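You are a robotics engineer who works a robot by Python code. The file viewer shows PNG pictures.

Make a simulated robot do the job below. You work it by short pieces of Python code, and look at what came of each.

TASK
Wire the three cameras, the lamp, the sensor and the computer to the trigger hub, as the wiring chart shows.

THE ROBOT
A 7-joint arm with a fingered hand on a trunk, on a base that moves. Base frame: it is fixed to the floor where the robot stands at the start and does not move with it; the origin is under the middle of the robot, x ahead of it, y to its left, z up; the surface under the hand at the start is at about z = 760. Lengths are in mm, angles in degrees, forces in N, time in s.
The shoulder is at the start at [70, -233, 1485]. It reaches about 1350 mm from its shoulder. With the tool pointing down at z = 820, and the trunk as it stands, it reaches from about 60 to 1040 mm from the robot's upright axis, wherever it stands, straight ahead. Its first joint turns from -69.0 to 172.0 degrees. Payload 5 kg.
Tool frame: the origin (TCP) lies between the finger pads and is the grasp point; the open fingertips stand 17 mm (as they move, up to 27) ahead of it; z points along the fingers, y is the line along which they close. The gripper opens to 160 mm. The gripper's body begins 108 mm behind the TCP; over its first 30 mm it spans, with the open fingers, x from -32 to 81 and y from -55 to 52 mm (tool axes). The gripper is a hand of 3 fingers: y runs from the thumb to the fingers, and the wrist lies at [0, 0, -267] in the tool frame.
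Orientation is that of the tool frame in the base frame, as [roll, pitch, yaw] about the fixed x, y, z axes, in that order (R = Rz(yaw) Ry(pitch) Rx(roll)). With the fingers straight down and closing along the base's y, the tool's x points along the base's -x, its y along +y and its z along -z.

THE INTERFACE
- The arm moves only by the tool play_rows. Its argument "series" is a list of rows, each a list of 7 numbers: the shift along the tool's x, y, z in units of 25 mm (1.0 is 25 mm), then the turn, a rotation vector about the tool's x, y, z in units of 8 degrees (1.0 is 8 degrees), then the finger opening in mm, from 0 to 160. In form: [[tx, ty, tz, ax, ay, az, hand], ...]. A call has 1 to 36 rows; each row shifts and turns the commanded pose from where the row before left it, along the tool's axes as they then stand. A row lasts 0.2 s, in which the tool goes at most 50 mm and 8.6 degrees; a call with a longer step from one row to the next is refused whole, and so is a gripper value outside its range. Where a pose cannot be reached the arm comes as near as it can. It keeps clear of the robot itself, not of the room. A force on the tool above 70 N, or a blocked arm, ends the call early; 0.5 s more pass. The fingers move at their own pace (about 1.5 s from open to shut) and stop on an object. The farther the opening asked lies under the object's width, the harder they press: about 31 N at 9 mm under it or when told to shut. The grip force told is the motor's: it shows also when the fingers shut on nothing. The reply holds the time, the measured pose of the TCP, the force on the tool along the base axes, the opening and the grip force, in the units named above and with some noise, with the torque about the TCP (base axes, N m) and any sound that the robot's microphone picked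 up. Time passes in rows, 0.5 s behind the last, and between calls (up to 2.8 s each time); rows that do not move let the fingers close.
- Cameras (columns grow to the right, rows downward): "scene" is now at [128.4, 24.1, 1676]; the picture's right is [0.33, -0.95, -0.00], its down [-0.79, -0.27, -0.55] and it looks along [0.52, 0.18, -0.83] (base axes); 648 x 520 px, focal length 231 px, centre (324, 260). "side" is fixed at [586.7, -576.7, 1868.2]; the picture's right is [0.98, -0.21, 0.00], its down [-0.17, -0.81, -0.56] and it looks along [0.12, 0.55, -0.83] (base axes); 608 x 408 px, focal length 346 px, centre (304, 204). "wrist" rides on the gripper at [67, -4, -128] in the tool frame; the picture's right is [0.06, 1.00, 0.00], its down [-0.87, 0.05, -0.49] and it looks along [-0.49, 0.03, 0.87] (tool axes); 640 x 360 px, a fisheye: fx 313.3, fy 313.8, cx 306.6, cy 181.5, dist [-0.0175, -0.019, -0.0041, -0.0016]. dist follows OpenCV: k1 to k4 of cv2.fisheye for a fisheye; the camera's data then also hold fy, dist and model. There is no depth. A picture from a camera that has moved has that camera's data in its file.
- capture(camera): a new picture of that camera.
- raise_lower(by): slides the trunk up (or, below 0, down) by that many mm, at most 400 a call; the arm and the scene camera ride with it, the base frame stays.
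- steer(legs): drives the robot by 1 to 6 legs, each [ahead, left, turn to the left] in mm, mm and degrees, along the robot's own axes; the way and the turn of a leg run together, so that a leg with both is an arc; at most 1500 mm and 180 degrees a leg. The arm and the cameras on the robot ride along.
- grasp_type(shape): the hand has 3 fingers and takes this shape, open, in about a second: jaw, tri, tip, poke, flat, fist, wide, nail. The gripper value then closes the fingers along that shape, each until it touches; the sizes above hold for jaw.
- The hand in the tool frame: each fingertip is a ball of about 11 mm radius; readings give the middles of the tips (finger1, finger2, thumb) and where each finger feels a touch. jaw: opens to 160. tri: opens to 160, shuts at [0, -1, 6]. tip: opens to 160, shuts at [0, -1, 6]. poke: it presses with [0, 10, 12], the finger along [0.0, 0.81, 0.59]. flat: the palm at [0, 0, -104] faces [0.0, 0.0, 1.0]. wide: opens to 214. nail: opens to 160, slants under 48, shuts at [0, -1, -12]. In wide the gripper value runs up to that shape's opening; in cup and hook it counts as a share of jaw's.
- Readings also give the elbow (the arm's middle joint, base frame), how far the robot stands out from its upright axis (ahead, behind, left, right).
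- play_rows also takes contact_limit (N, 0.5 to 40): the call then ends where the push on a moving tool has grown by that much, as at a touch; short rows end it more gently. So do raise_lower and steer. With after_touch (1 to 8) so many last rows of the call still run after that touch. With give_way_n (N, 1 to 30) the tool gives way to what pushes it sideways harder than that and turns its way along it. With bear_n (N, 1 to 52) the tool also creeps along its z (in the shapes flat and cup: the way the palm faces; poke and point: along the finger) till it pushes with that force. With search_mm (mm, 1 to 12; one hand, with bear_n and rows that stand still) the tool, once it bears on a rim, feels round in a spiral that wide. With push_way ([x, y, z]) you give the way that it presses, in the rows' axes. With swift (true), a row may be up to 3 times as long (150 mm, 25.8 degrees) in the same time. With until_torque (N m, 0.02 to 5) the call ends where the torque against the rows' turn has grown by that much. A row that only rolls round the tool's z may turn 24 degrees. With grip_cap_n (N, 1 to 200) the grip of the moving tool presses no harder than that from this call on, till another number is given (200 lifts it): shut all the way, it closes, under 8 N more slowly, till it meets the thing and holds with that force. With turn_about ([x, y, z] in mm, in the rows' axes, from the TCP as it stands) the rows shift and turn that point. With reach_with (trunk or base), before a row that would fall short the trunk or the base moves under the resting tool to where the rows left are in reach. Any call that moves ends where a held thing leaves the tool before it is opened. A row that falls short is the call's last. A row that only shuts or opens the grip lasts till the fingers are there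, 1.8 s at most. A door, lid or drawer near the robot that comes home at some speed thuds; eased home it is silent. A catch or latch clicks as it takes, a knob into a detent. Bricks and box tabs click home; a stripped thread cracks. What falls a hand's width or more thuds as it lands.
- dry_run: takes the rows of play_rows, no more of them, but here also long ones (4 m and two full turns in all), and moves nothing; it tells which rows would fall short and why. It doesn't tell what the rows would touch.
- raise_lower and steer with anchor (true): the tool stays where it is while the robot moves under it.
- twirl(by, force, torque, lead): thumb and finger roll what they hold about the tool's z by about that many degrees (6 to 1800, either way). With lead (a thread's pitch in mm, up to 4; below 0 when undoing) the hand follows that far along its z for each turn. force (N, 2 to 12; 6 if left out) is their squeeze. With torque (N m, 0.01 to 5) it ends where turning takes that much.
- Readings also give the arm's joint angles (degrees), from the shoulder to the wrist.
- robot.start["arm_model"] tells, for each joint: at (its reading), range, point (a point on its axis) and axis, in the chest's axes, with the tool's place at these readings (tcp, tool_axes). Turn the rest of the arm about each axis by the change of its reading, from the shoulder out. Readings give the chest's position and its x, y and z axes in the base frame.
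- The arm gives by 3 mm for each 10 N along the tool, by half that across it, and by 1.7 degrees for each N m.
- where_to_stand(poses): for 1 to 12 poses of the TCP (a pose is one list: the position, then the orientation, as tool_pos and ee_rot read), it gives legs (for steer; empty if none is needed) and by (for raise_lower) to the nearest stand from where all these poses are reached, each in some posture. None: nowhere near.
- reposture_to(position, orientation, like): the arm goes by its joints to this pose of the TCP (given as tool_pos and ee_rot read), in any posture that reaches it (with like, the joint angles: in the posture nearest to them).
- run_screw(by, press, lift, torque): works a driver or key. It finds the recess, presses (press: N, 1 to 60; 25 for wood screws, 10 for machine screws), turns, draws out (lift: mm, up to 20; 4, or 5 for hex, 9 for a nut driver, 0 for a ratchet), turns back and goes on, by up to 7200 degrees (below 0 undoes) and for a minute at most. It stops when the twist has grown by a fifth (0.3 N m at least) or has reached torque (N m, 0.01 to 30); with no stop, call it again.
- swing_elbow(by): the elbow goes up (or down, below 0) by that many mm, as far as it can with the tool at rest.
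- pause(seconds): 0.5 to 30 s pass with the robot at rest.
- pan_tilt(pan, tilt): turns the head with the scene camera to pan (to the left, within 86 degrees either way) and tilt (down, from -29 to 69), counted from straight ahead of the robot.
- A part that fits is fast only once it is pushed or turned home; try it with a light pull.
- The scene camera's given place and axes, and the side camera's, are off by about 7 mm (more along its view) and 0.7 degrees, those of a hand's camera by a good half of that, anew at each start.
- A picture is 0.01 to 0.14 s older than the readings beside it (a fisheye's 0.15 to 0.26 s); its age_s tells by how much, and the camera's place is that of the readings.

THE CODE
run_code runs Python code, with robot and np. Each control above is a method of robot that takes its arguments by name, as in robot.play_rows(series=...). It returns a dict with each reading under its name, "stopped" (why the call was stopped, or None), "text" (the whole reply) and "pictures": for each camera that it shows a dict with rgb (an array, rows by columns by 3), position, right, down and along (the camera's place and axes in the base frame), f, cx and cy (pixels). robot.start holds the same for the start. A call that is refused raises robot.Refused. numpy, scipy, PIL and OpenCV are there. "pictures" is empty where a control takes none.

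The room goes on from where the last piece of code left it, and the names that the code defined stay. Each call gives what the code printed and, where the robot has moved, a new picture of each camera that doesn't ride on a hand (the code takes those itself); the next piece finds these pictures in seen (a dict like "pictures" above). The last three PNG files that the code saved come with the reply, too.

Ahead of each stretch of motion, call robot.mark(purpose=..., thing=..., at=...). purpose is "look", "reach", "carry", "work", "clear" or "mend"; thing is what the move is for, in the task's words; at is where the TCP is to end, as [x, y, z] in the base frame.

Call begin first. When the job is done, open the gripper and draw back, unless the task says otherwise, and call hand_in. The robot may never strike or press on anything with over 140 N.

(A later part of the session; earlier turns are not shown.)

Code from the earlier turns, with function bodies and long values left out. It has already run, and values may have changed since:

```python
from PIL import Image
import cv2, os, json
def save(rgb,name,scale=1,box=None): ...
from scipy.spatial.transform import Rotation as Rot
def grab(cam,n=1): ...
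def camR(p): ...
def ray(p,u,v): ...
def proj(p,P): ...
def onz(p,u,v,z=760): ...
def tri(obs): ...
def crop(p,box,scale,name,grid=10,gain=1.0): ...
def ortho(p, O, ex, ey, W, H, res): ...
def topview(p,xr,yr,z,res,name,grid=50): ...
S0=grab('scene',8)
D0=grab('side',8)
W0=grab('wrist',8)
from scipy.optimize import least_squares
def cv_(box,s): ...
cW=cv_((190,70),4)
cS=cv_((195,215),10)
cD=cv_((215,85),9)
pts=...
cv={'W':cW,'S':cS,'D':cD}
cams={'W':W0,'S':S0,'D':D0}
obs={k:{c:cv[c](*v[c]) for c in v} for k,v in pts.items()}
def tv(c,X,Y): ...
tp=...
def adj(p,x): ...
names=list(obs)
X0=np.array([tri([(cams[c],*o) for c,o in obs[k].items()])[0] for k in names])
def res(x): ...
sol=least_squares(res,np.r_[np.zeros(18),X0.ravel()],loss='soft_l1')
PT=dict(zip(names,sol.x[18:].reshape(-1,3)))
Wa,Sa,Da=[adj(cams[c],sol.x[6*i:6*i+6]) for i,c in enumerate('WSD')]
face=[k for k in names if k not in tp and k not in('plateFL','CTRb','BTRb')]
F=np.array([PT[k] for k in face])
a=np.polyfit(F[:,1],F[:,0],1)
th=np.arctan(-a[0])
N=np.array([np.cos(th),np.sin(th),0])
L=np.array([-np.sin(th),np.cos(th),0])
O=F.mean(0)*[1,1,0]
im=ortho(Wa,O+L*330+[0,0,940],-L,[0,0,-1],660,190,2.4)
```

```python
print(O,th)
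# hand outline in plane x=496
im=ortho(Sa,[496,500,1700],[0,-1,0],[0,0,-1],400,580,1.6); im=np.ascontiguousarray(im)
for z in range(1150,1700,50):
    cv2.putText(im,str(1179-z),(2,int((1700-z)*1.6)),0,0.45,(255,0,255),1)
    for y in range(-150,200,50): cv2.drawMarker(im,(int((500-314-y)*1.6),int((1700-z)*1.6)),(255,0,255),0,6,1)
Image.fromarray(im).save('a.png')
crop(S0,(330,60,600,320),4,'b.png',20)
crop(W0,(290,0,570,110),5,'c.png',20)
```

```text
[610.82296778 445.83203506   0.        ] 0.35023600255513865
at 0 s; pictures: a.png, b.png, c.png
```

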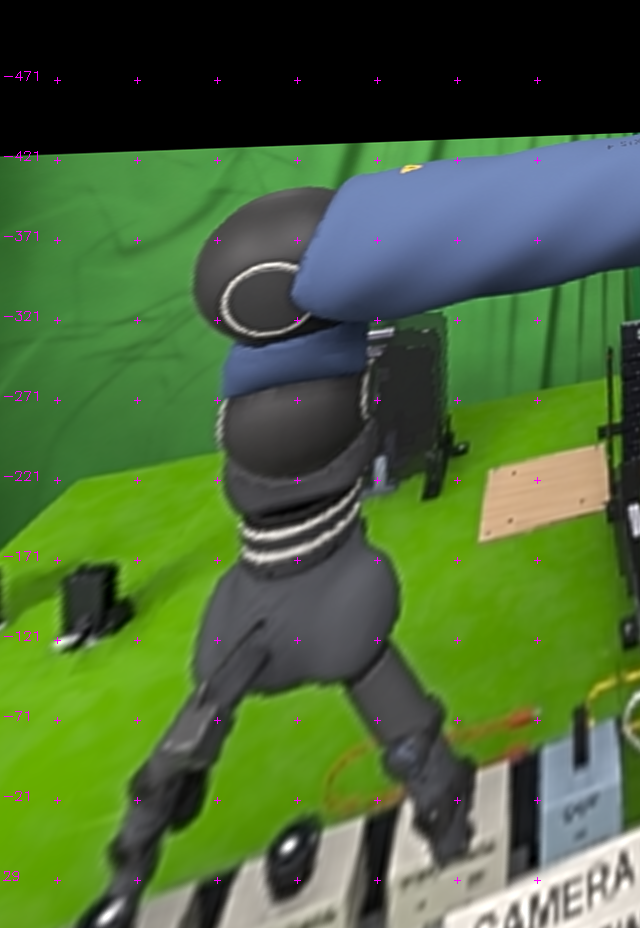

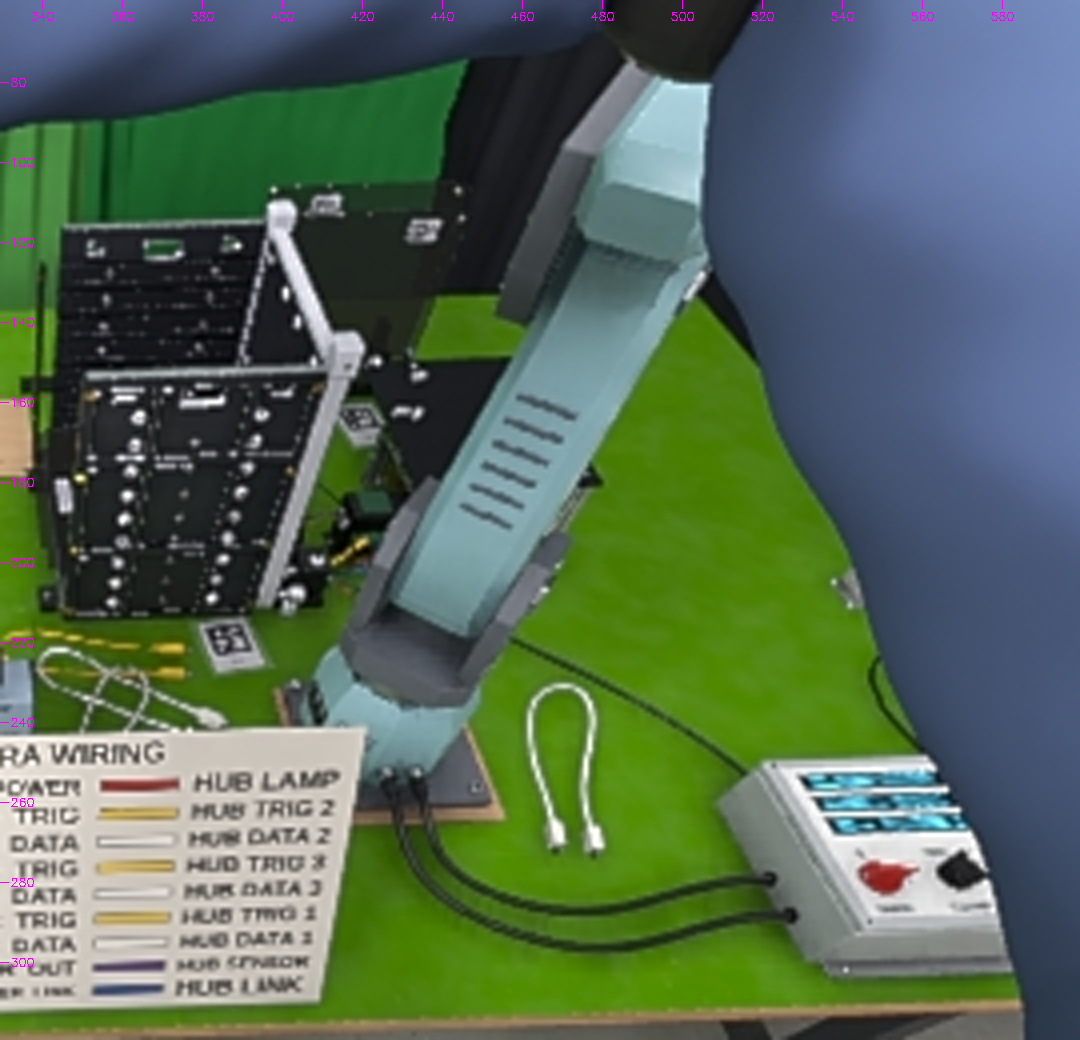

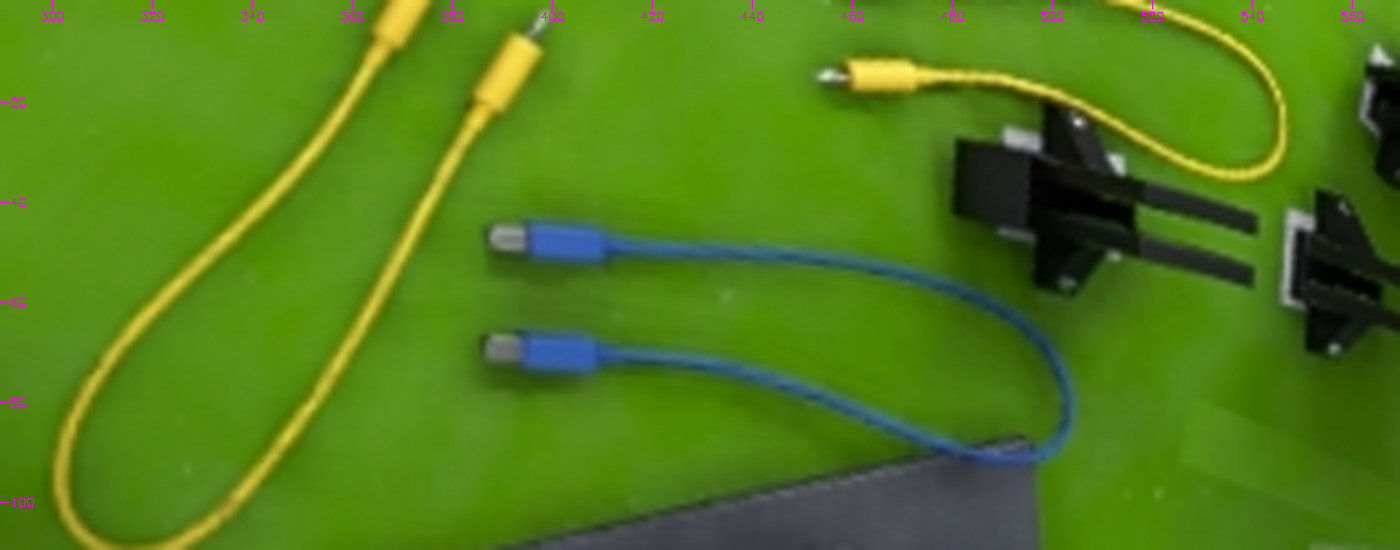

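```python
AM=robot.start['arm_model']
Q0=np.array(AM['at']); QR=np.array(AM['range']); AP=np.array(AM['point']); AX=np.array(AM['axis']); AX/=np.linalg.norm(AX,axis=1)[:,None]
TCP0=np.array(AM['tcp']); TR0=np.array(AM['tool_axes']).T
def rod(a,t):
    K=np.array([[0,-a[2],a[1]],[a[2],0,-a[0]],[-a[1],a[0],0]]); return np.eye(3)+np.sin(t)*K+(1-np.cos(t))*K@K
def fk(q):
    R=np.eye(3);t=np.zeros(3);P=[];A=[]
    for i in range(7):
        P.append(R@AP[i]+t);A.append(R@AX[i])
        Ri=rod(AX[i],np.radians(q[i]-Q0[i])); t=R@(AP[i]-Ri@AP[i])+t; R=R@Ri
    return R@TCP0+t,R@TR0,np.array(P),np.array(A)
def Rz(a): return rod([0,0,1.],np.radians(a))
def chest(base,z): # base=(x,y,heading)
    R=Rz(base[2]); return np.array([base[0],base[1],z])+R@[9,0,0],R
def ik(p,R,q0,ch,iters=60,pull=0.0,qref=None):
    c,Rc=ch; pt=Rc.T@(np.asarray(p)-c); Rt=Rc.T@R; q=np.array(q0,float)
    mid=QR.mean(1); half=(QR[:,1]-QR[:,0])/2
    for it in range(iters):
        x,Rx,P,A=fk(q); e=np.r_[pt-x,300*Rot.from_matrix(Rt@Rx.T).as_rotvec()]
        J=np.vstack([np.cross(A,x-P).T,300*A.T])
        Ji=J.T@np.linalg.inv(J@J.T+100*np.eye(6))
        dq=np.degrees(Ji@e)
        if pull and it<iters-12:
            g=-((q-mid)/half)**5*15*pull
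            dq+=(np.eye(7)-Ji@J)@g
        m=np.abs(dq).max()
        if m>15: dq*=15/m
        q=np.clip(q+dq,QR[:,0],QR[:,1])
        if m<0.01: break
    x,Rx,P,A=fk(q); e=np.r_[pt-x,300*Rot.from_matrix(Rt@Rx.T).as_rotvec()]
    return q,np.linalg.norm(e),P@Rc.T+c
def grip_R(d,al):
    dv=np.array([np.cos(np.radians(d)),np.sin(np.radians(d)),0]); Z=np.array([0,0,1.]); a=np.radians(al)
    z=np.sin(a)*dv-np.cos(a)*Z; x=-np.cos(a)*dv-np.sin(a)*Z
    return np.array([x,np.cross(z,x),z]).T
def rig(n,l,z): return O+N*n+L*l+np.array([0,0,z])
def torig(P): P=np.asarray(P,float); return np.stack([(P-O)@N,(P-O)@L,P[...,2]],-1)
TH=np.degrees(th)
poses={'hubL':(rig(-20,140,810),TH,20),'hubR':(rig(-20,-182,810),TH,9),'comp':(rig(-20,-262,810),TH,9),'lamp':(rig(-20,220,905),TH,20),'sens':(rig(-20,-262,905),TH,9),
'blue':([460,478,770],-88,9),'y1':([330,595,770],-80,20),'y2':([400,450,770],158,20),'y3':([955,45,770],-75,20),'w1':([855,-5,770],-100,20),'w2':([725,128,770],175,20),'w3':([850,-425,770],185,20),'red':([880,350,770],-80,20),'purp':([825,445,770],-70,9),
'high':([800,300,1400],-30,20)}
rng=np.random.default_rng(0)
def best(p,R,ch,n=4):
    out=[]
    seeds=[[60,30,-60,70,-40,0,0],[60,30,-60,70,-40,0,120],[60,30,-60,70,-40,0,-120],[80,20,-90,80,-70,0,0]]
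    for s in seeds[:n]:
        q,e,P=ik(p,R,s,ch,50,1.0)
        if e<1: out.append((np.min(np.minimum(q-QR[:,0],QR[:,1]-q)),q,P))
    return max(out,key=lambda t:t[0]) if out else None
print('       ',' '.join(f'{k:>5}' for k in poses))
for t,hd in ((0,0),(0,20),(150,20),(300,20),(450,20)):
  for z in (1485,1350):
    ch=chest((*(L*t)[:2],hd),z); row=[]
    for k,(p,d,al) in poses.items():
        b=best(p,grip_R(d,al),ch); row.append('    -' if b is None else f'{b[0]:5.0f}')
    print(t,hd,z,' '.join(row))
```

```text
hubL  hubR  comp  lamp  sens  blue    y1    y2    y3    w1    w2    w3   red  purp  high
0 0 1485     -    16    17     -    17     -     -     3    14    11    16     5     -     -     4
0 0 1350     -    16    17     -    18     -     -     3    11     1    17    10     -     -     -
0 20 1485    11    17    18     4    17     8     -    21    18     5    19    15    11     8     8
0 20 1350    10    17    17     1    16     4     -    22     4     1    17     9     7     6     6
150 20 1485    22    19    20    15    17    12     -    22    20     8    18     -    22    18     7
150 20 1350    14    16    16    14    15    19     -    22     6     3    15     0     4     6     5
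300 20 1485    24    21    23    15    18     8     9    22    20     7    17     -    25     9     5
300 20 1350    16    16    16    16    13    15     9    21     7     4    13     -     4     8     3
450 20 1485    25    24    26    16    20     3    13    22    22    13    18     -    25    11     2
450 20 1350    16    17    17    16    12     4    15    19    10     5    11     -     4     9     0
at 0 s; pictures: none, as the robot has not moved
```

```python
topview(Da,(-700,900),(-500,1700),0,0.45,'a.png',200)
crop(S0,(30,200,240,330),5,'b.png',20)
for nm,o in {'cyan elbow':[(Sa,494,100),(Da,420,165)],'box FL top':[(Sa,351,153),(Da,381,117)],'clamp1 top':[(Sa,187,273),(Wa,540.5,45)],'clamp1 base':[(Sa,198,290),(Wa,503,57)]}.items():
    X,e=tri(o); print(nm,X.round(),torig(X).round(),e)
for uv in [(130,280),(147,295),(170,280),(93,325)]: print(uv,onz(Sa,*uv).round(),torig(onz(Sa,*uv)).round())
```

```text
cyan elbow [ 904. -194. 1379.] [  56. -702. 1379.] [array([1.8, 7.5]), array([ 3.4, -9.7])]
box FL top [1010.  200. 1111.] [ 291. -368. 1111.] [array([0.3, 0.7]), array([ 0.3, -0.9])]
clamp1 top [389. 684. 889.] [-126.  300.  889.] [array([0.1, 0. ]), array([0.1, 0.1])]
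clamp1 base [433. 854. 539.] [-27. 445. 539.] [array([0.2, 0.1]), array([0.3, 0.1])]
(130, 280) [ 321. 1016.  760.] [-76. 635. 760.]
(147, 295) [285. 890. 760.] [-153.  529.  760.]
(170, 280) [377. 844. 760.] [-83. 454. 760.]
(93, 325) [ 110. 1005.  760.] [-279.  697.  760.]
at 0 s; pictures: a.png, b.png
```

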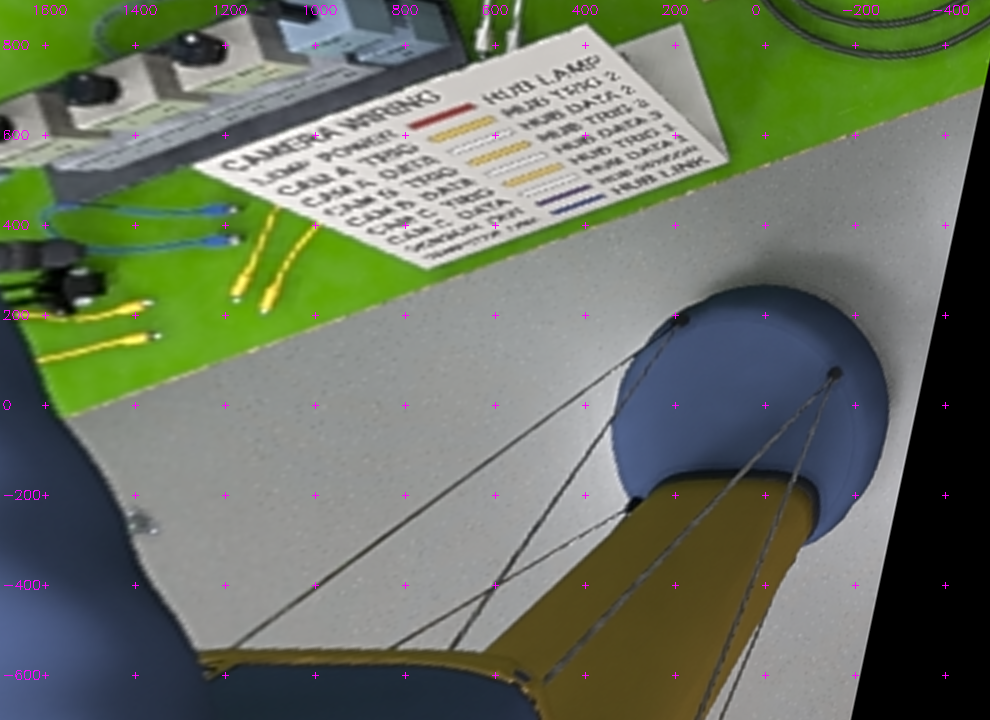

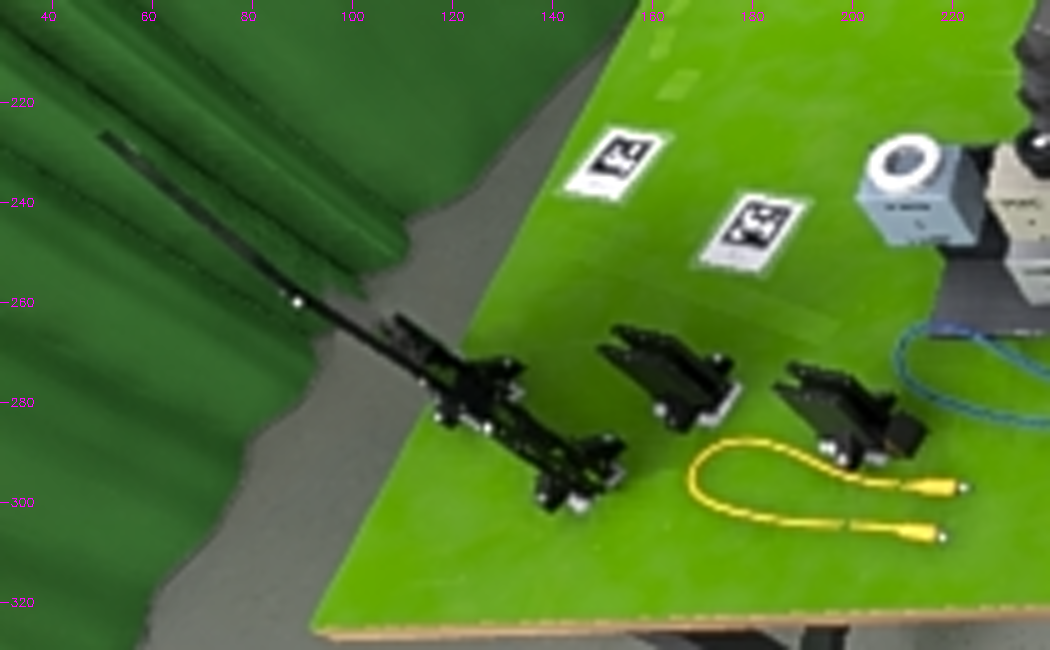

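```python
def st(r,keys=('time_s','tool_pos','ee_rot','wrist_force','moment','width','finger_force','joint angles','elbow','stopped')):
    print({k:r.get(k) for k in keys})
robot.mark(purpose='reach',thing='trigger hub and its cables',at=[496,314,1179])
r=robot.steer(legs=[[-61,346,20]],anchor=True); print(r['text'])
r=robot.grasp_type(shape='nail'); print(r['text'])
W1=grab('wrist',4); save(W1['rgb'],'a.png',2)
```

```text
time_s: 7.6
tool_pos: [498.7, 311.8, 1178.6]
ee_rot: [179.9, 0.0, 179.9]
wrist_force: [1.1, 0.2, -0.8]
moment: [-0.02, -0.02, 0.03]
width: 159.9
finger_force: 0.0
shape: jaw
fingertips: [[15.0, 90.3, 6.4], [-15.4, 89.5, 5.7], [-0.1, -91.1, 5.0]]
joint angles: [105.2, 48.7, -101.0, 131.6, -83.8, 7.5, 102.2]
elbow: [524.7, -107.5, 1583.7]
trunk travel left (down, up): [-875.0, 65.0]
robot x, y, heading: [-118.7, 330.5, 19.6]
stands out: [634.0, 280.0, 280.0, 723.0]
chest position: [-110.7, 329.2, 1484.3]
chest axes: [[0.942, 0.3356, -0.004], [-0.3356, 0.942, 0.0041], [0.0051, -0.0025, 1.0]]
head pan, tilt: [19.0, 56.4]
time_s: 8.5
tool_pos: [498.7, 311.6, 1178.7]
ee_rot: [179.9, 0.0, 179.8]
wrist_force: [0.7, 0.1, -0.2]
moment: [-0.01, -0.04, -0.01]
width: 159.9
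finger_force: 0.0
shape: nail
fingertips: [[15.0, 90.3, 6.4], [-15.4, 89.5, 5.7], [-0.1, -91.1, 5.0]]
joint angles: [105.2, 48.7, -101.0, 131.6, -83.9, 7.5, 102.2]
elbow: [524.7, -107.5, 1583.7]
trunk travel left (down, up): [-875.0, 65.0]
robot x, y, heading: [-118.6, 330.5, 19.6]
stands out: [634.0, 280.0, 280.0, 724.0]
chest position: [-110.6, 328.8, 1484.3]
chest axes: [[0.942, 0.3356, -0.0039], [-0.3356, 0.942, 0.0043], [0.0052, -0.0028, 1.0]]
head pan, tilt: [19.0, 56.4]
at 8 s; pictures: scene, side, a.png
```

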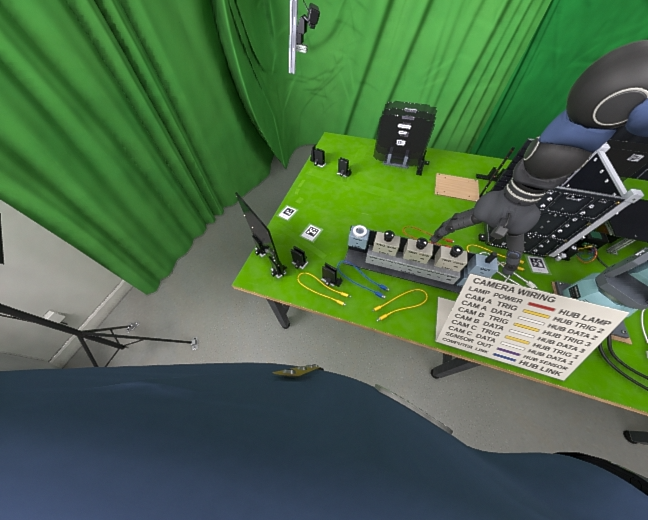

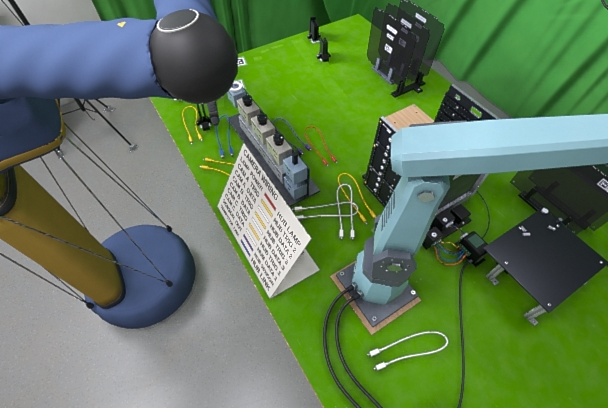

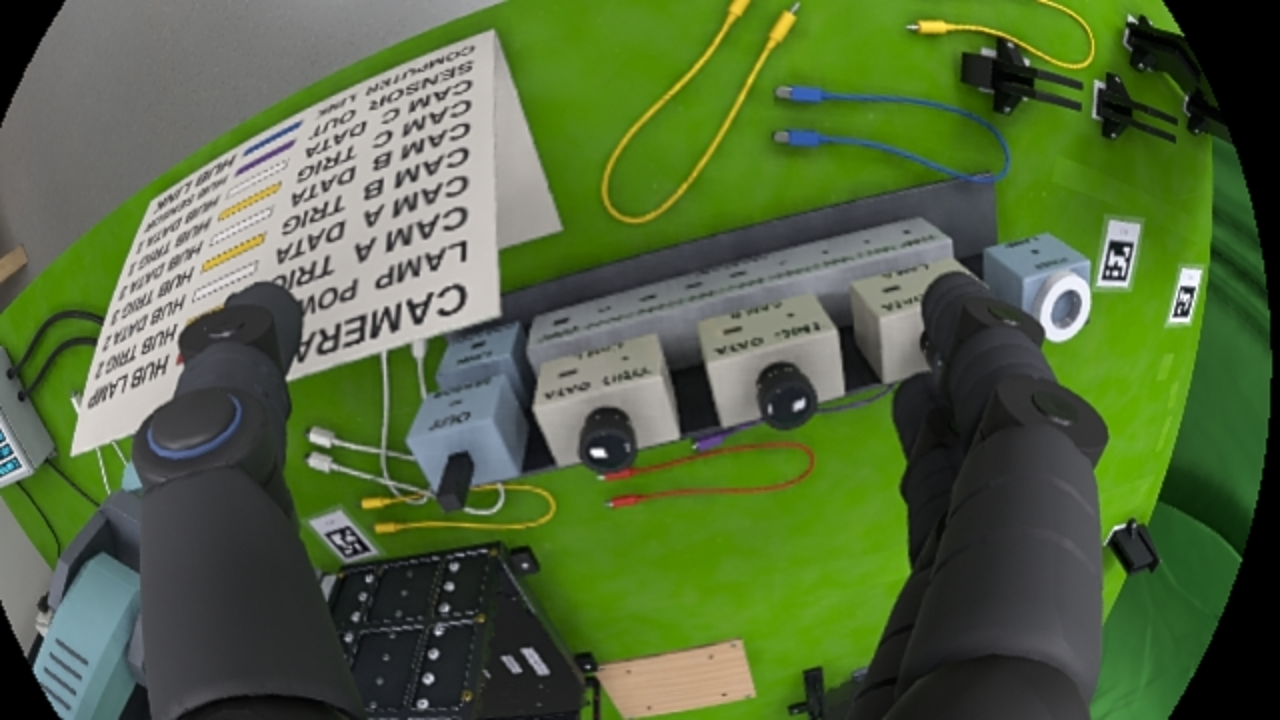

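```python
from scipy.interpolate import PchipInterpolator, CubicSpline
LAST={'r':r}
def state(n=1):
    rs=[robot.pause(seconds=0.5)] if False else [LAST['r']]
    return rs[0]
def pose(r=None):
    r=r or LAST['r']; return np.array(r['tool_pos'],float),Rot.from_euler('xyz',r['ee_rot'],degrees=True).as_matrix()
def dal(R,near=0):
    y=R[:,1]; d=np.degrees(np.arctan2(y[1],y[0]))-90
    d=(d-near+180)%360-180+near
    dv=np.array([np.cos(np.radians(d)),np.sin(np.radians(d)),0])
    return d,np.degrees(np.arctan2(R[:,2]@dv,-R[2,2]))
CUR={'d':0.0,'g':160.0}
def mkpath(wps,vmax=42,wmax=7.5,acc=0.34,g=None,gfrac=(0,1),start=None):
    # wps: list of (pos,d,al[,roll]); smooth path from the present pose
    p0,R0=start or pose(); d0,a0=dal(R0,CUR['d'])
    K=np.array([np.r_[p0,d0,a0,0]]+[np.r_[w[0],w[1],w[2],w[3] if len(w)>3 else 0] for w in wps])
    E0=grip_R(d0,a0).T@R0
    def seg(D): return np.maximum(np.linalg.norm(D[:,:3],axis=1)/vmax,np.linalg.norm(D[:,3:],axis=1)/wmax)
    s=np.r_[0,np.cumsum(np.maximum(seg(np.diff(K,axis=0)),1e-3))]
    f=PchipInterpolator(s,K); u=np.linspace(0,s[-1],400); X=f(u)
    c=np.r_[0,np.cumsum(seg(np.diff(X,axis=0)))]; T=max(c[-1],1e-3)
    n=1
    while True:
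        v=np.minimum(1,np.minimum(np.arange(1,n+1),np.arange(n,0,-1))*acc)
        if v.sum()>=T: break
        n+=1
    cs=np.cumsum(v)/v.sum(); X=f(np.interp(cs*c[-1],c,u))
    out=[]; e0=Rot.from_matrix(E0).as_rotvec()
    g1=CUR['g'] if g is None else g
    for k,x in zip(cs,X):
        dv=np.array([np.cos(np.radians(x[3])),np.sin(np.radians(x[3])),0])
        R=rod(dv,np.radians(x[5]))@grip_R(x[3],x[4])@Rot.from_rotvec(e0*(1-k)).as_matrix()
        kk=np.clip((k-gfrac[0])/max(gfrac[1]-gfrac[0],1e-6),0,1)
        out.append((x[:3],R,CUR['g']+(g1-CUR['g'])*kk,x[3]))
    return out
def torows(path,start=None):
    p,R=start or pose(); rows=[]
    for q,Rq,g,*_ in path:
        rows.append([float(v) for v in np.r_[R.T@(q-p)/25,np.degrees(Rot.from_matrix(R.T@Rq).as_rotvec())/8,g]]); p,R=q,Rq
    return rows
# obstacles as boxes in rig coords (n0,n1,l0,l1,z0,z1)
OBS={'rig':(0,68,-300,258,760,941),'lens':(10,48,-275,255,940,978),'clamp1':(-160,-92,245,325,760,892),'clamp2':(-115,-50,425,490,760,892),'plate':(-200,0,515,650,760,1160),
'box':(280,620,-640,-330,760,1125),'cyanbase':(-60,180,-850,-610,760,900),'cyan':(-30,170,-800,-640,760,1460),'cyanlink':(0,800,-800,-630,1300,1480)}
def sdbox(Q,b):
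    lo=np.array(b[0::2]);hi=np.array(b[1::2]); D=np.maximum(lo-Q,Q-hi)
    return np.linalg.norm(np.maximum(D,0),axis=-1)+np.minimum(D.max(-1),0)
CH={'top':np.array([-107.,1025]),'bot':np.array([-262.,762]),'l':(-583,-160)}
def sdchart(Q):
    a,b=CH['bot'],CH['top']; e=b-a; q=Q[...,[0,2]]-a; t=np.clip(q@e/(e@e),0,1)
    dd=np.linalg.norm(q-t[...,None]*e,axis=-1); dl=np.maximum(np.maximum(CH['l'][0]-Q[...,1],Q[...,1]-CH['l'][1]),0)
    return np.hypot(dd,dl)
def handspheres(g):
    h=g/2+11; S=[]
    for x in(-15,15): S+=[(x,h,6,11),(x,h+14,-30,14),(x*1.1,max(h,40)+5,-65,16),(x*1.1,40,-95,17)]
    S+=[(0,-h,5,11),(0,-h-14,-30,15),(0,-max(h,40)-5,-65,17),(0,-40,-95,18)]
    S+=[(0,y,z,34) for y in(-23,0,23) for z in(-135,-150)]
    S+=[(0,0,-175,37),(0,0,-195,38),(0,0,-215,42),(0,0,-240,45),(0,0,-267,47),(0,0,-300,47)]
    S+=[(64,y,-124,19) for y in(-16,-4,10)]+[(45,-4,-130,20)]
    return np.array(S,float)
def clear(p,R,g):
    S=handspheres(g); Q=torig(p+S[:,:3]@R.T); o={k:(sdbox(Q,b)-S[:,3]).min() for k,b in OBS.items()}
    o['chart']=(sdchart(Q)-S[:,3]).min(); return o
def checkpath(path,thr=25):
    o={}
    for i,(p,R,g,*_) in enumerate(path):
        for k,v in clear(p,R,g).items():
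            if v<o.get(k,(1e9,))[0]: o[k]=(round(float(v)),i)
    return {k:v for k,v in o.items() if v[0]<thr}
def short(r):
    p,R=pose(r); d,a=dal(R,CUR['d'])
    print(f"t{r['time_s']} pos{np.round(p,1)} rig{np.round(torig(p),1)} d{d:.1f} al{a:.1f} roll{np.degrees(np.arcsin(R[2,1])):.1f} F(n,l,z){np.round([np.dot(r['wrist_force'],N),np.dot(r['wrist_force'],L),r['wrist_force'][2]],1)} M{r['moment']} w{r['width']} ff{r['finger_force']} q{np.round(r['joint angles']).astype(int)} el{np.round(r['elbow']).astype(int)}",'STOP:'+str(r['stopped']) if r['stopped'] else '')
    known=('time_s','tool_pos','ee_rot','wrist_force','moment','width','finger_force','shape','fingertips','joint angles','elbow','trunk travel','robot x','stands out','chest','head pan')
    for l in r['text'].split('\n'):
        if not l.startswith(known) and l!='taken': print('   >',l)
def play(rows,**kw):
    r=robot.play_rows(series=rows,**kw); LAST['r']=r; CUR['g']=rows[-1][6]
    CUR['d']=dal(pose(r)[1],CUR['d'])[0]
    short(r); return r
def go(wps,dry=False,thr=3,pk={},**kw):
    path=mkpath(wps,**kw); c=checkpath(path); rows=torows(path)
    if c: print('near:',c)
    if dry or any(v[0]<thr for v in c.values()):
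        print(len(rows),'rows (not run)')
        m=max(1,int(np.ceil(len(path)/36))); print(robot.dry_run(series=torows(path[::-1][::m][::-1]))['text']); return None
    nc=int(np.ceil(len(rows)/36)); k=int(np.ceil(len(rows)/nc))
    for i in range(0,len(rows),k):
        CUR['d']=path[min(i+k,len(rows))-1][3]
        r=play(rows[i:i+k],**pk)
        if r['stopped']: break
    return r
def look(n=3):
    p=grab('wrist',n); LAST['r']=p['reply']; return p
print(W1['reply'].keys())
go([([440,400,950],35,25)],g=30,dry=True)
go([([440,400,950],35,25),([410,445,830],158,25)],g=30,dry=True)
```

```text
dict_keys(['stopped', 'text', 'taken'])
8 rows (not run)
every row is in reach
fingertips at the last pose, as now bent (base frame): [[377.0, 469.0, 938.0], [400.0, 484.0, 951.0], [493.0, 327.0, 946.0]]
25 rows (not run)
every row is in reach
fingertips at the last pose, as now bent (base frame): [[385.0, 359.0, 819.0], [360.0, 369.0, 831.0], [441.0, 532.0, 826.0]]
at 8 s; pictures: scene, side
```

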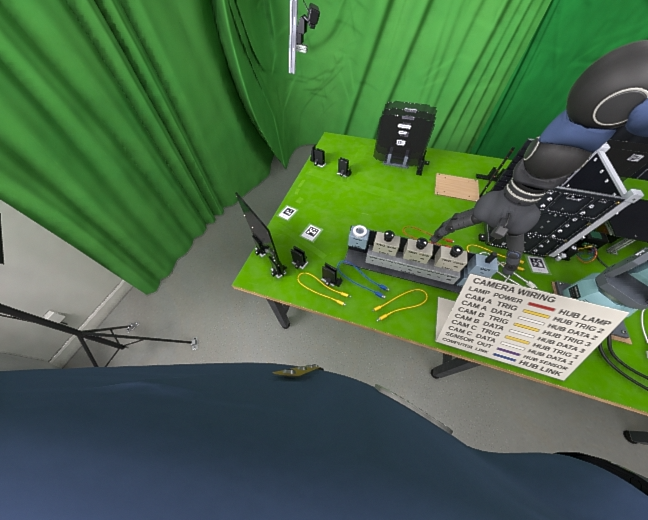

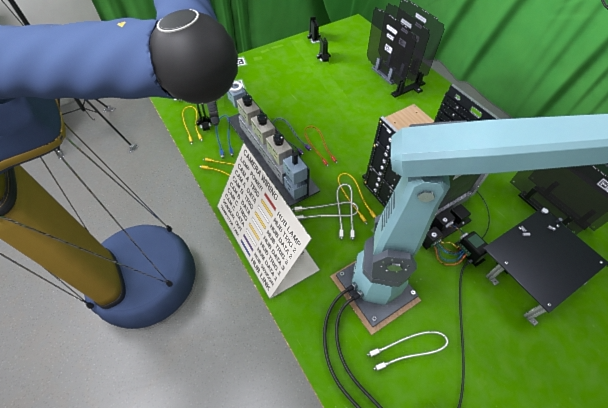

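```python
def look(n=3): return grab('wrist',n)
LAST['r']=r
robot.mark(purpose='reach',thing='yellow trigger cable',at=[400,450,770])
r=go([([465,400,890],25,25)],g=130)
W2=look(6); save(W2['rgb'],'a.png',2)
im=ortho(W2,rig(0,270,950),-L,[0,0,-1],580,180,2.7); Image.fromarray(im).save('b.png')
```

```text
t10.9 pos[464.9 401.1 888.3] rig[-152.4    8.1  888.3] d25.2 al25.0 roll-0.1 F(n,l,z)[-0.5 -0.5  0. ] M[0.01, 0.02, 0.03] w127.8 ff0.0 q[  85   33 -125  128  -58  -51   82] el[ 574   31 1419] 
   > joints allow a turn about the tool's z of: [90.0, -260.0]
at 11 s; pictures: scene, side, a.png, b.png
```

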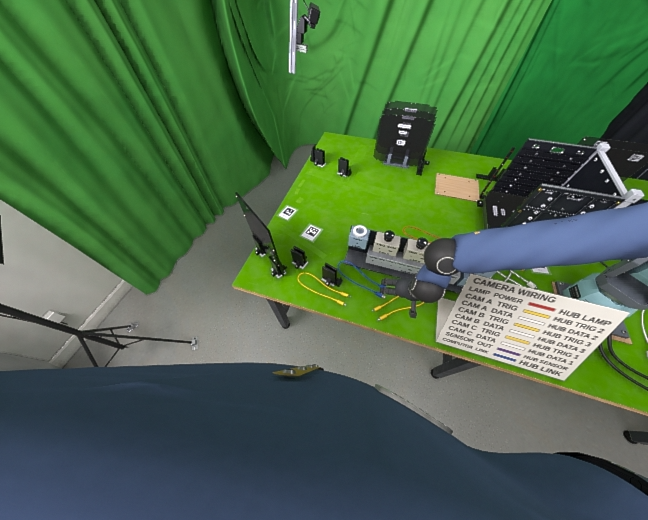

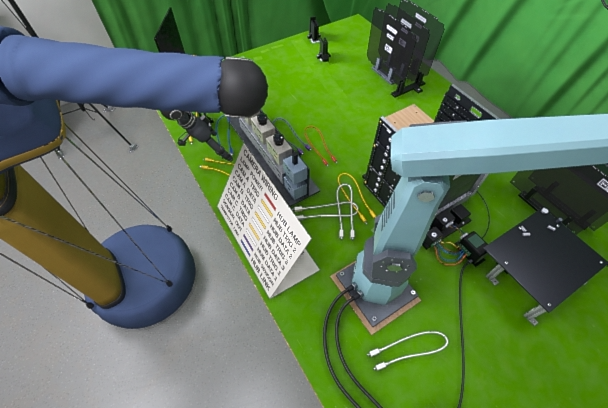

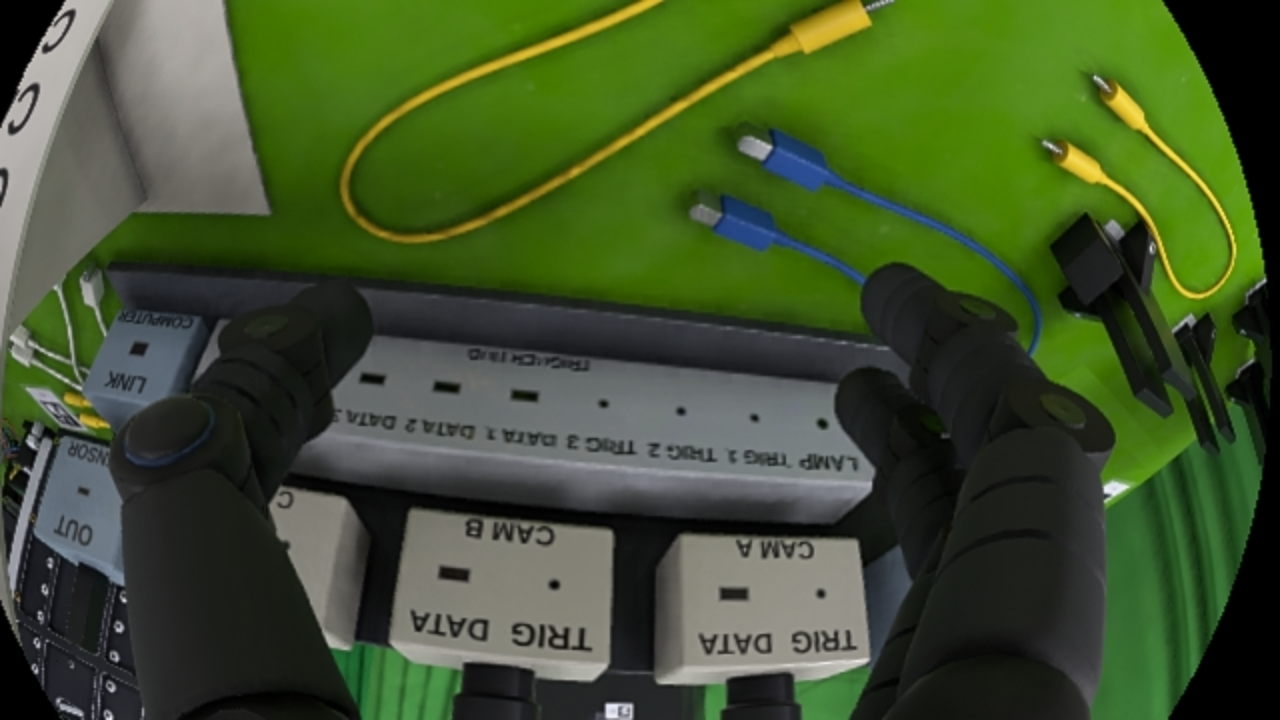

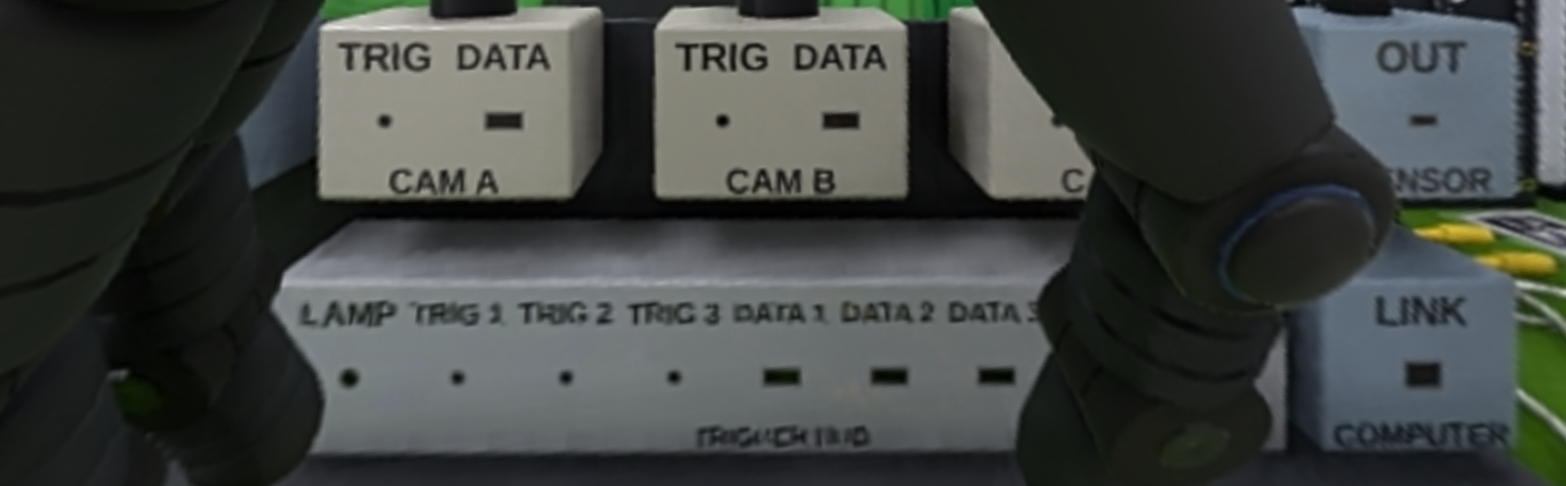

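```python
a=topview(W2,(360,560),(380,560),767,4,None,20); b=topview(W1,(360,560),(380,560),767,4,None,20)
Image.fromarray(np.hstack([a,b])).save('a.png')
ey=(rig(-262,0,762)-rig(-107,0,1025)); ey/=np.linalg.norm(ey)
a=ortho(Sa,rig(-107,-150,1025),-L,ey,450,310,1.6); b=ortho(Da,rig(-107,-150,1025),-L,ey,450,310,1.6)
Image.fromarray(np.hstack([a,b])).save('b.png')
for w in ([([500,478,830],-88,9),([500,478,770],-88,9)],):
    go(w,g=30,dry=True)
```

```text
19 rows (not run)
would fall short: row 15, 16 (row 15: joint 5, 7 at its end (1 is at the shoulder); short by 7.0 mm and 7.0 degrees; another posture of the arm reaches the last pose; with reach_with the robot looks for a place from which the rows are in reach)
fingertips at the last pose, as now bent (base frame): [[571.0, 494.0, 763.0], [572.0, 464.0, 768.0], [425.0, 475.0, 766.0]]
at 11 s; pictures: scene, side, a.png, b.png
```

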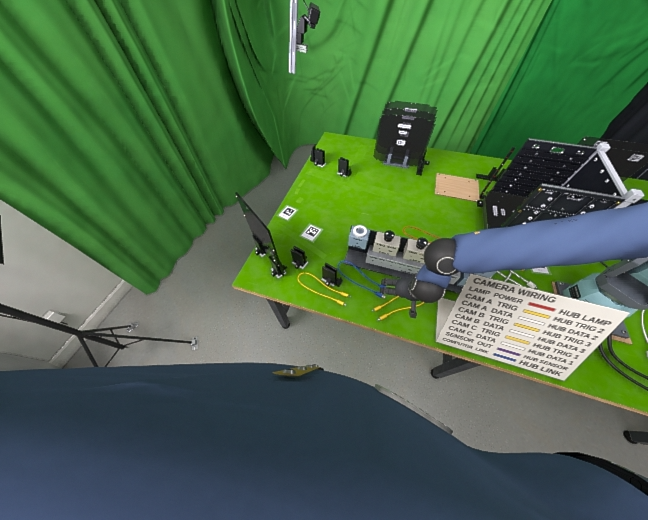

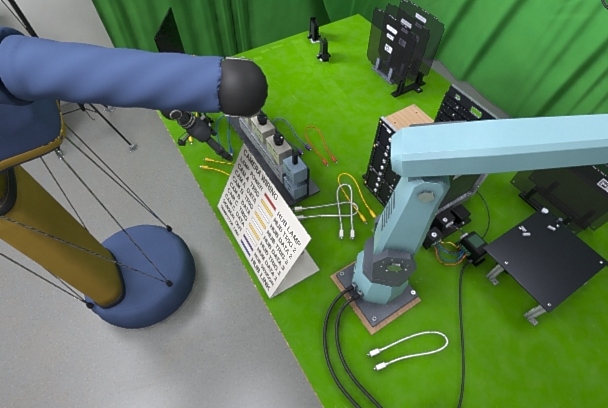

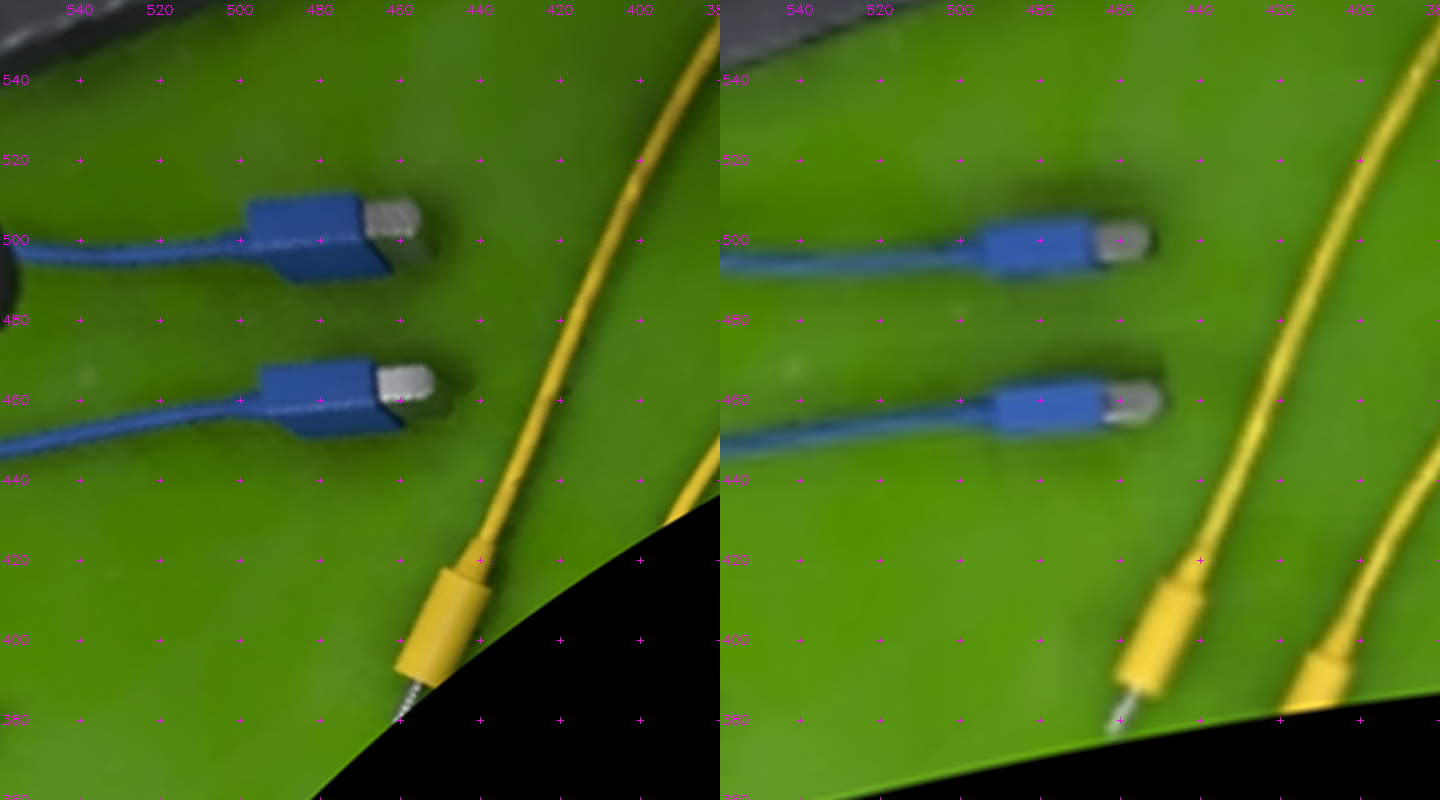

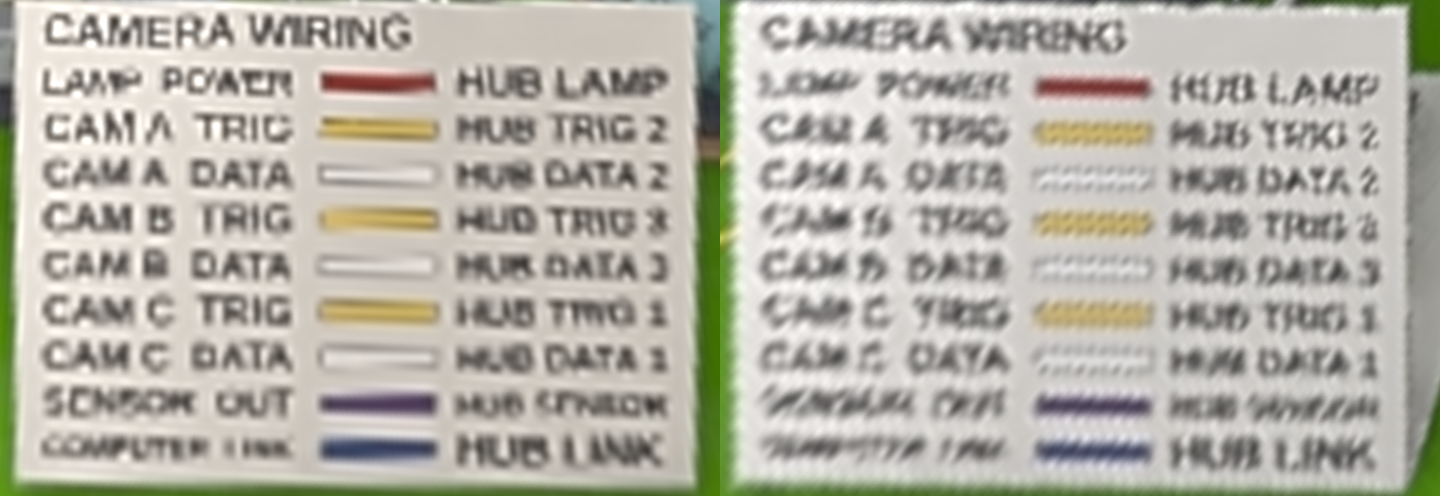

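```python
crop(W2,(335,50,435,135),9,'a.png',10,1.3)
a=ortho(W2,rig(0,-245,820),-L,[0,0,-1],30,20,14); b=ortho(W2,rig(0,-5,820),-L,[0,0,-1],30,20,14); c=ortho(W2,rig(0,98,915),-L,[0,0,-1],30,20,14)
Image.fromarray(np.clip(np.hstack([a,b,c])*1.6,0,255).astype(np.uint8)).save('b.png')
a=topview(W1,(800,1030),(-60,170),765,3.2,None,50); b=topview(Da,(800,1030),(-60,170),765,3.2,None,50)
Image.fromarray(np.hstack([a,b])).save('c.png')
print(W2['position'])
```

```text
[363.2 347.  977.5]
at 11 s; pictures: a.png, b.png, c.png
```

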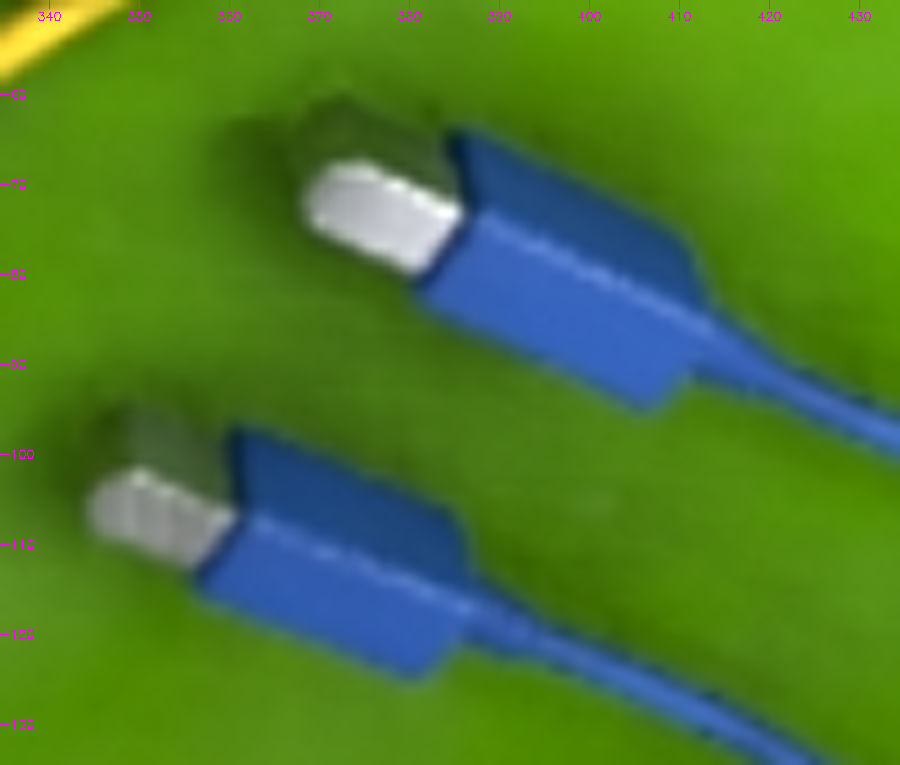

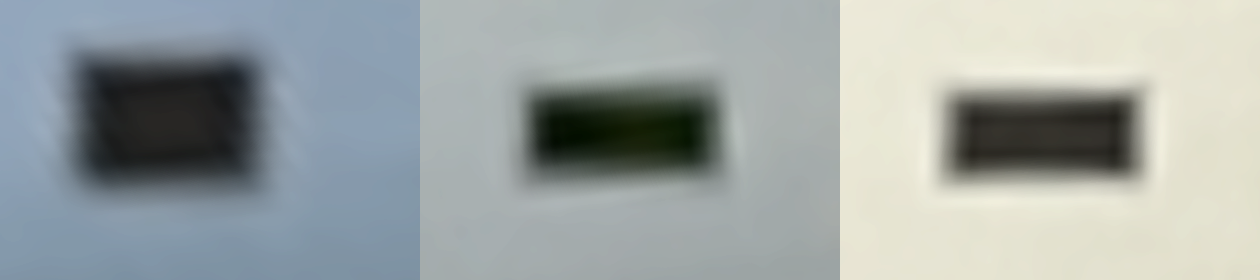

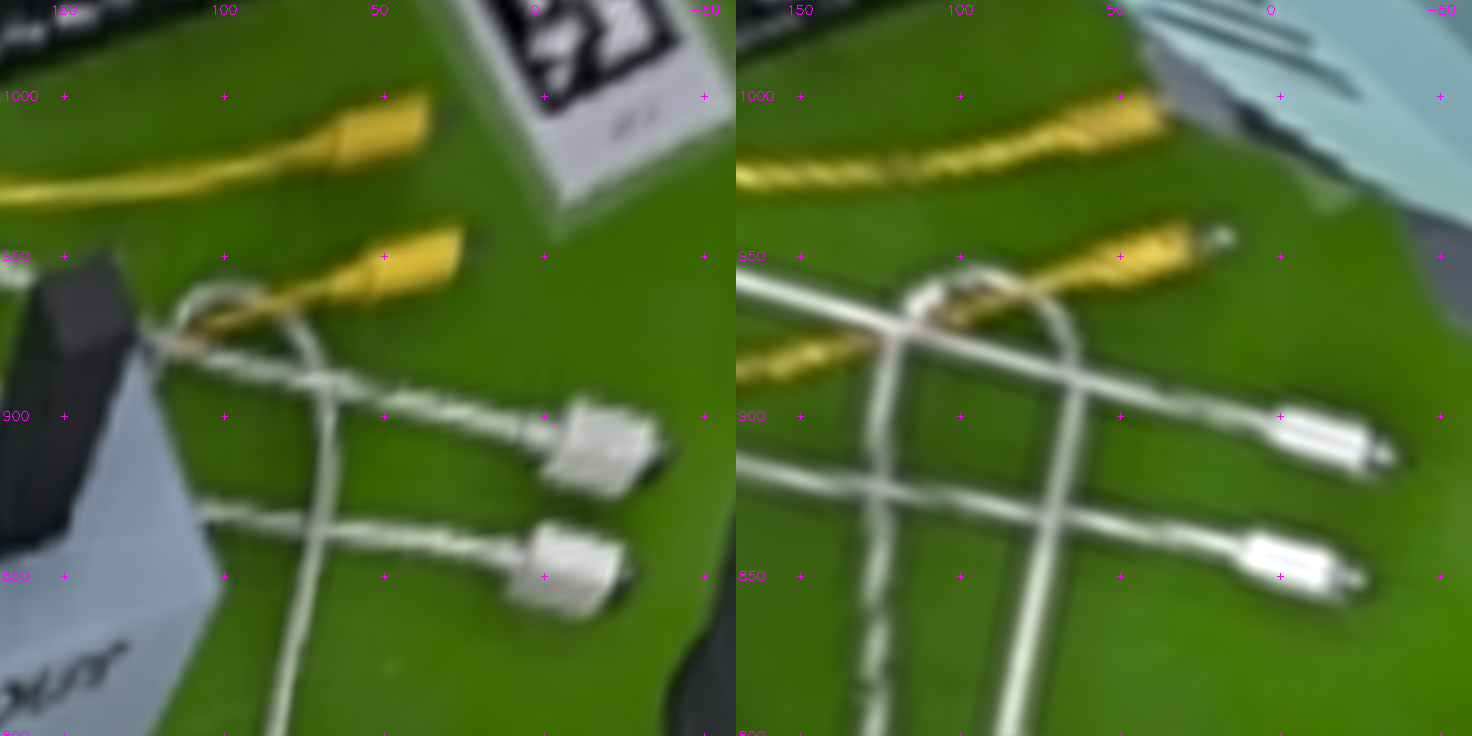

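```python
def curchest(r=None):
    r=r or LAST['r']; return np.array(r['chest position'],float),np.array(r['chest axes'],float)
rr=LAST['r']; c,A=curchest()
x,Rx,P,_=fk(rr['joint angles'])
print(c+A@x,c+A.T@x,rr['tool_pos'],c+A.T@P[3],rr['elbow'])
def curchest(r=None):
    r=r or LAST['r']; return np.array(r['chest position'],float),np.array(r['chest axes'],float).T
def manifold(p,R,ch,q0,steps=14,h=10):
    q,e,P=ik(p,R,q0,ch,80,1.0); out=[]
    if e>1: return out
    out=[(q,P)]
    for sg in(1,-1):
        qq=q.copy(); prev=None
        for i in range(steps):
            x,Rx,PP,A=fk(qq); J=np.vstack([np.cross(A,x-PP).T,300*A.T]); nv=np.linalg.svd(J)[2][-1]
            nv=nv*np.sign(nv[2])*sg if prev is None else nv*np.sign(nv@prev); prev=nv
            q2,e,P=ik(p,R,np.clip(qq+nv*h,QR[:,0],QR[:,1]),ch,30)
            if e>0.5 or np.abs(q2-qq).max()<1: break
            qq=q2; out=out+[(qq,P)] if sg>0 else [(qq,P)]+out
    return out
for dz in (0,-100,60):
    c,A=curchest(); print('dz',dz)
    for q,P in manifold([500,478,770],grip_R(-88,8),(c+[0,0,dz],A),[80,20,-90,100,-60,-30,160])[::2]: print('  ',q.round().astype(int),torig(P[3]).round(),torig(P[4]).round())
```

```text
[380.32862845  16.39413166 897.84268126] [461.21895476 399.09704556 891.77054068] [464.9, 401.1, 888.3] [ 576.68563917   28.22112812 1416.16399629] [574.4, 30.7, 1418.8]
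dz 0
dz -100
dz 60
at 11 s; pictures: none, as the robot has not moved
```

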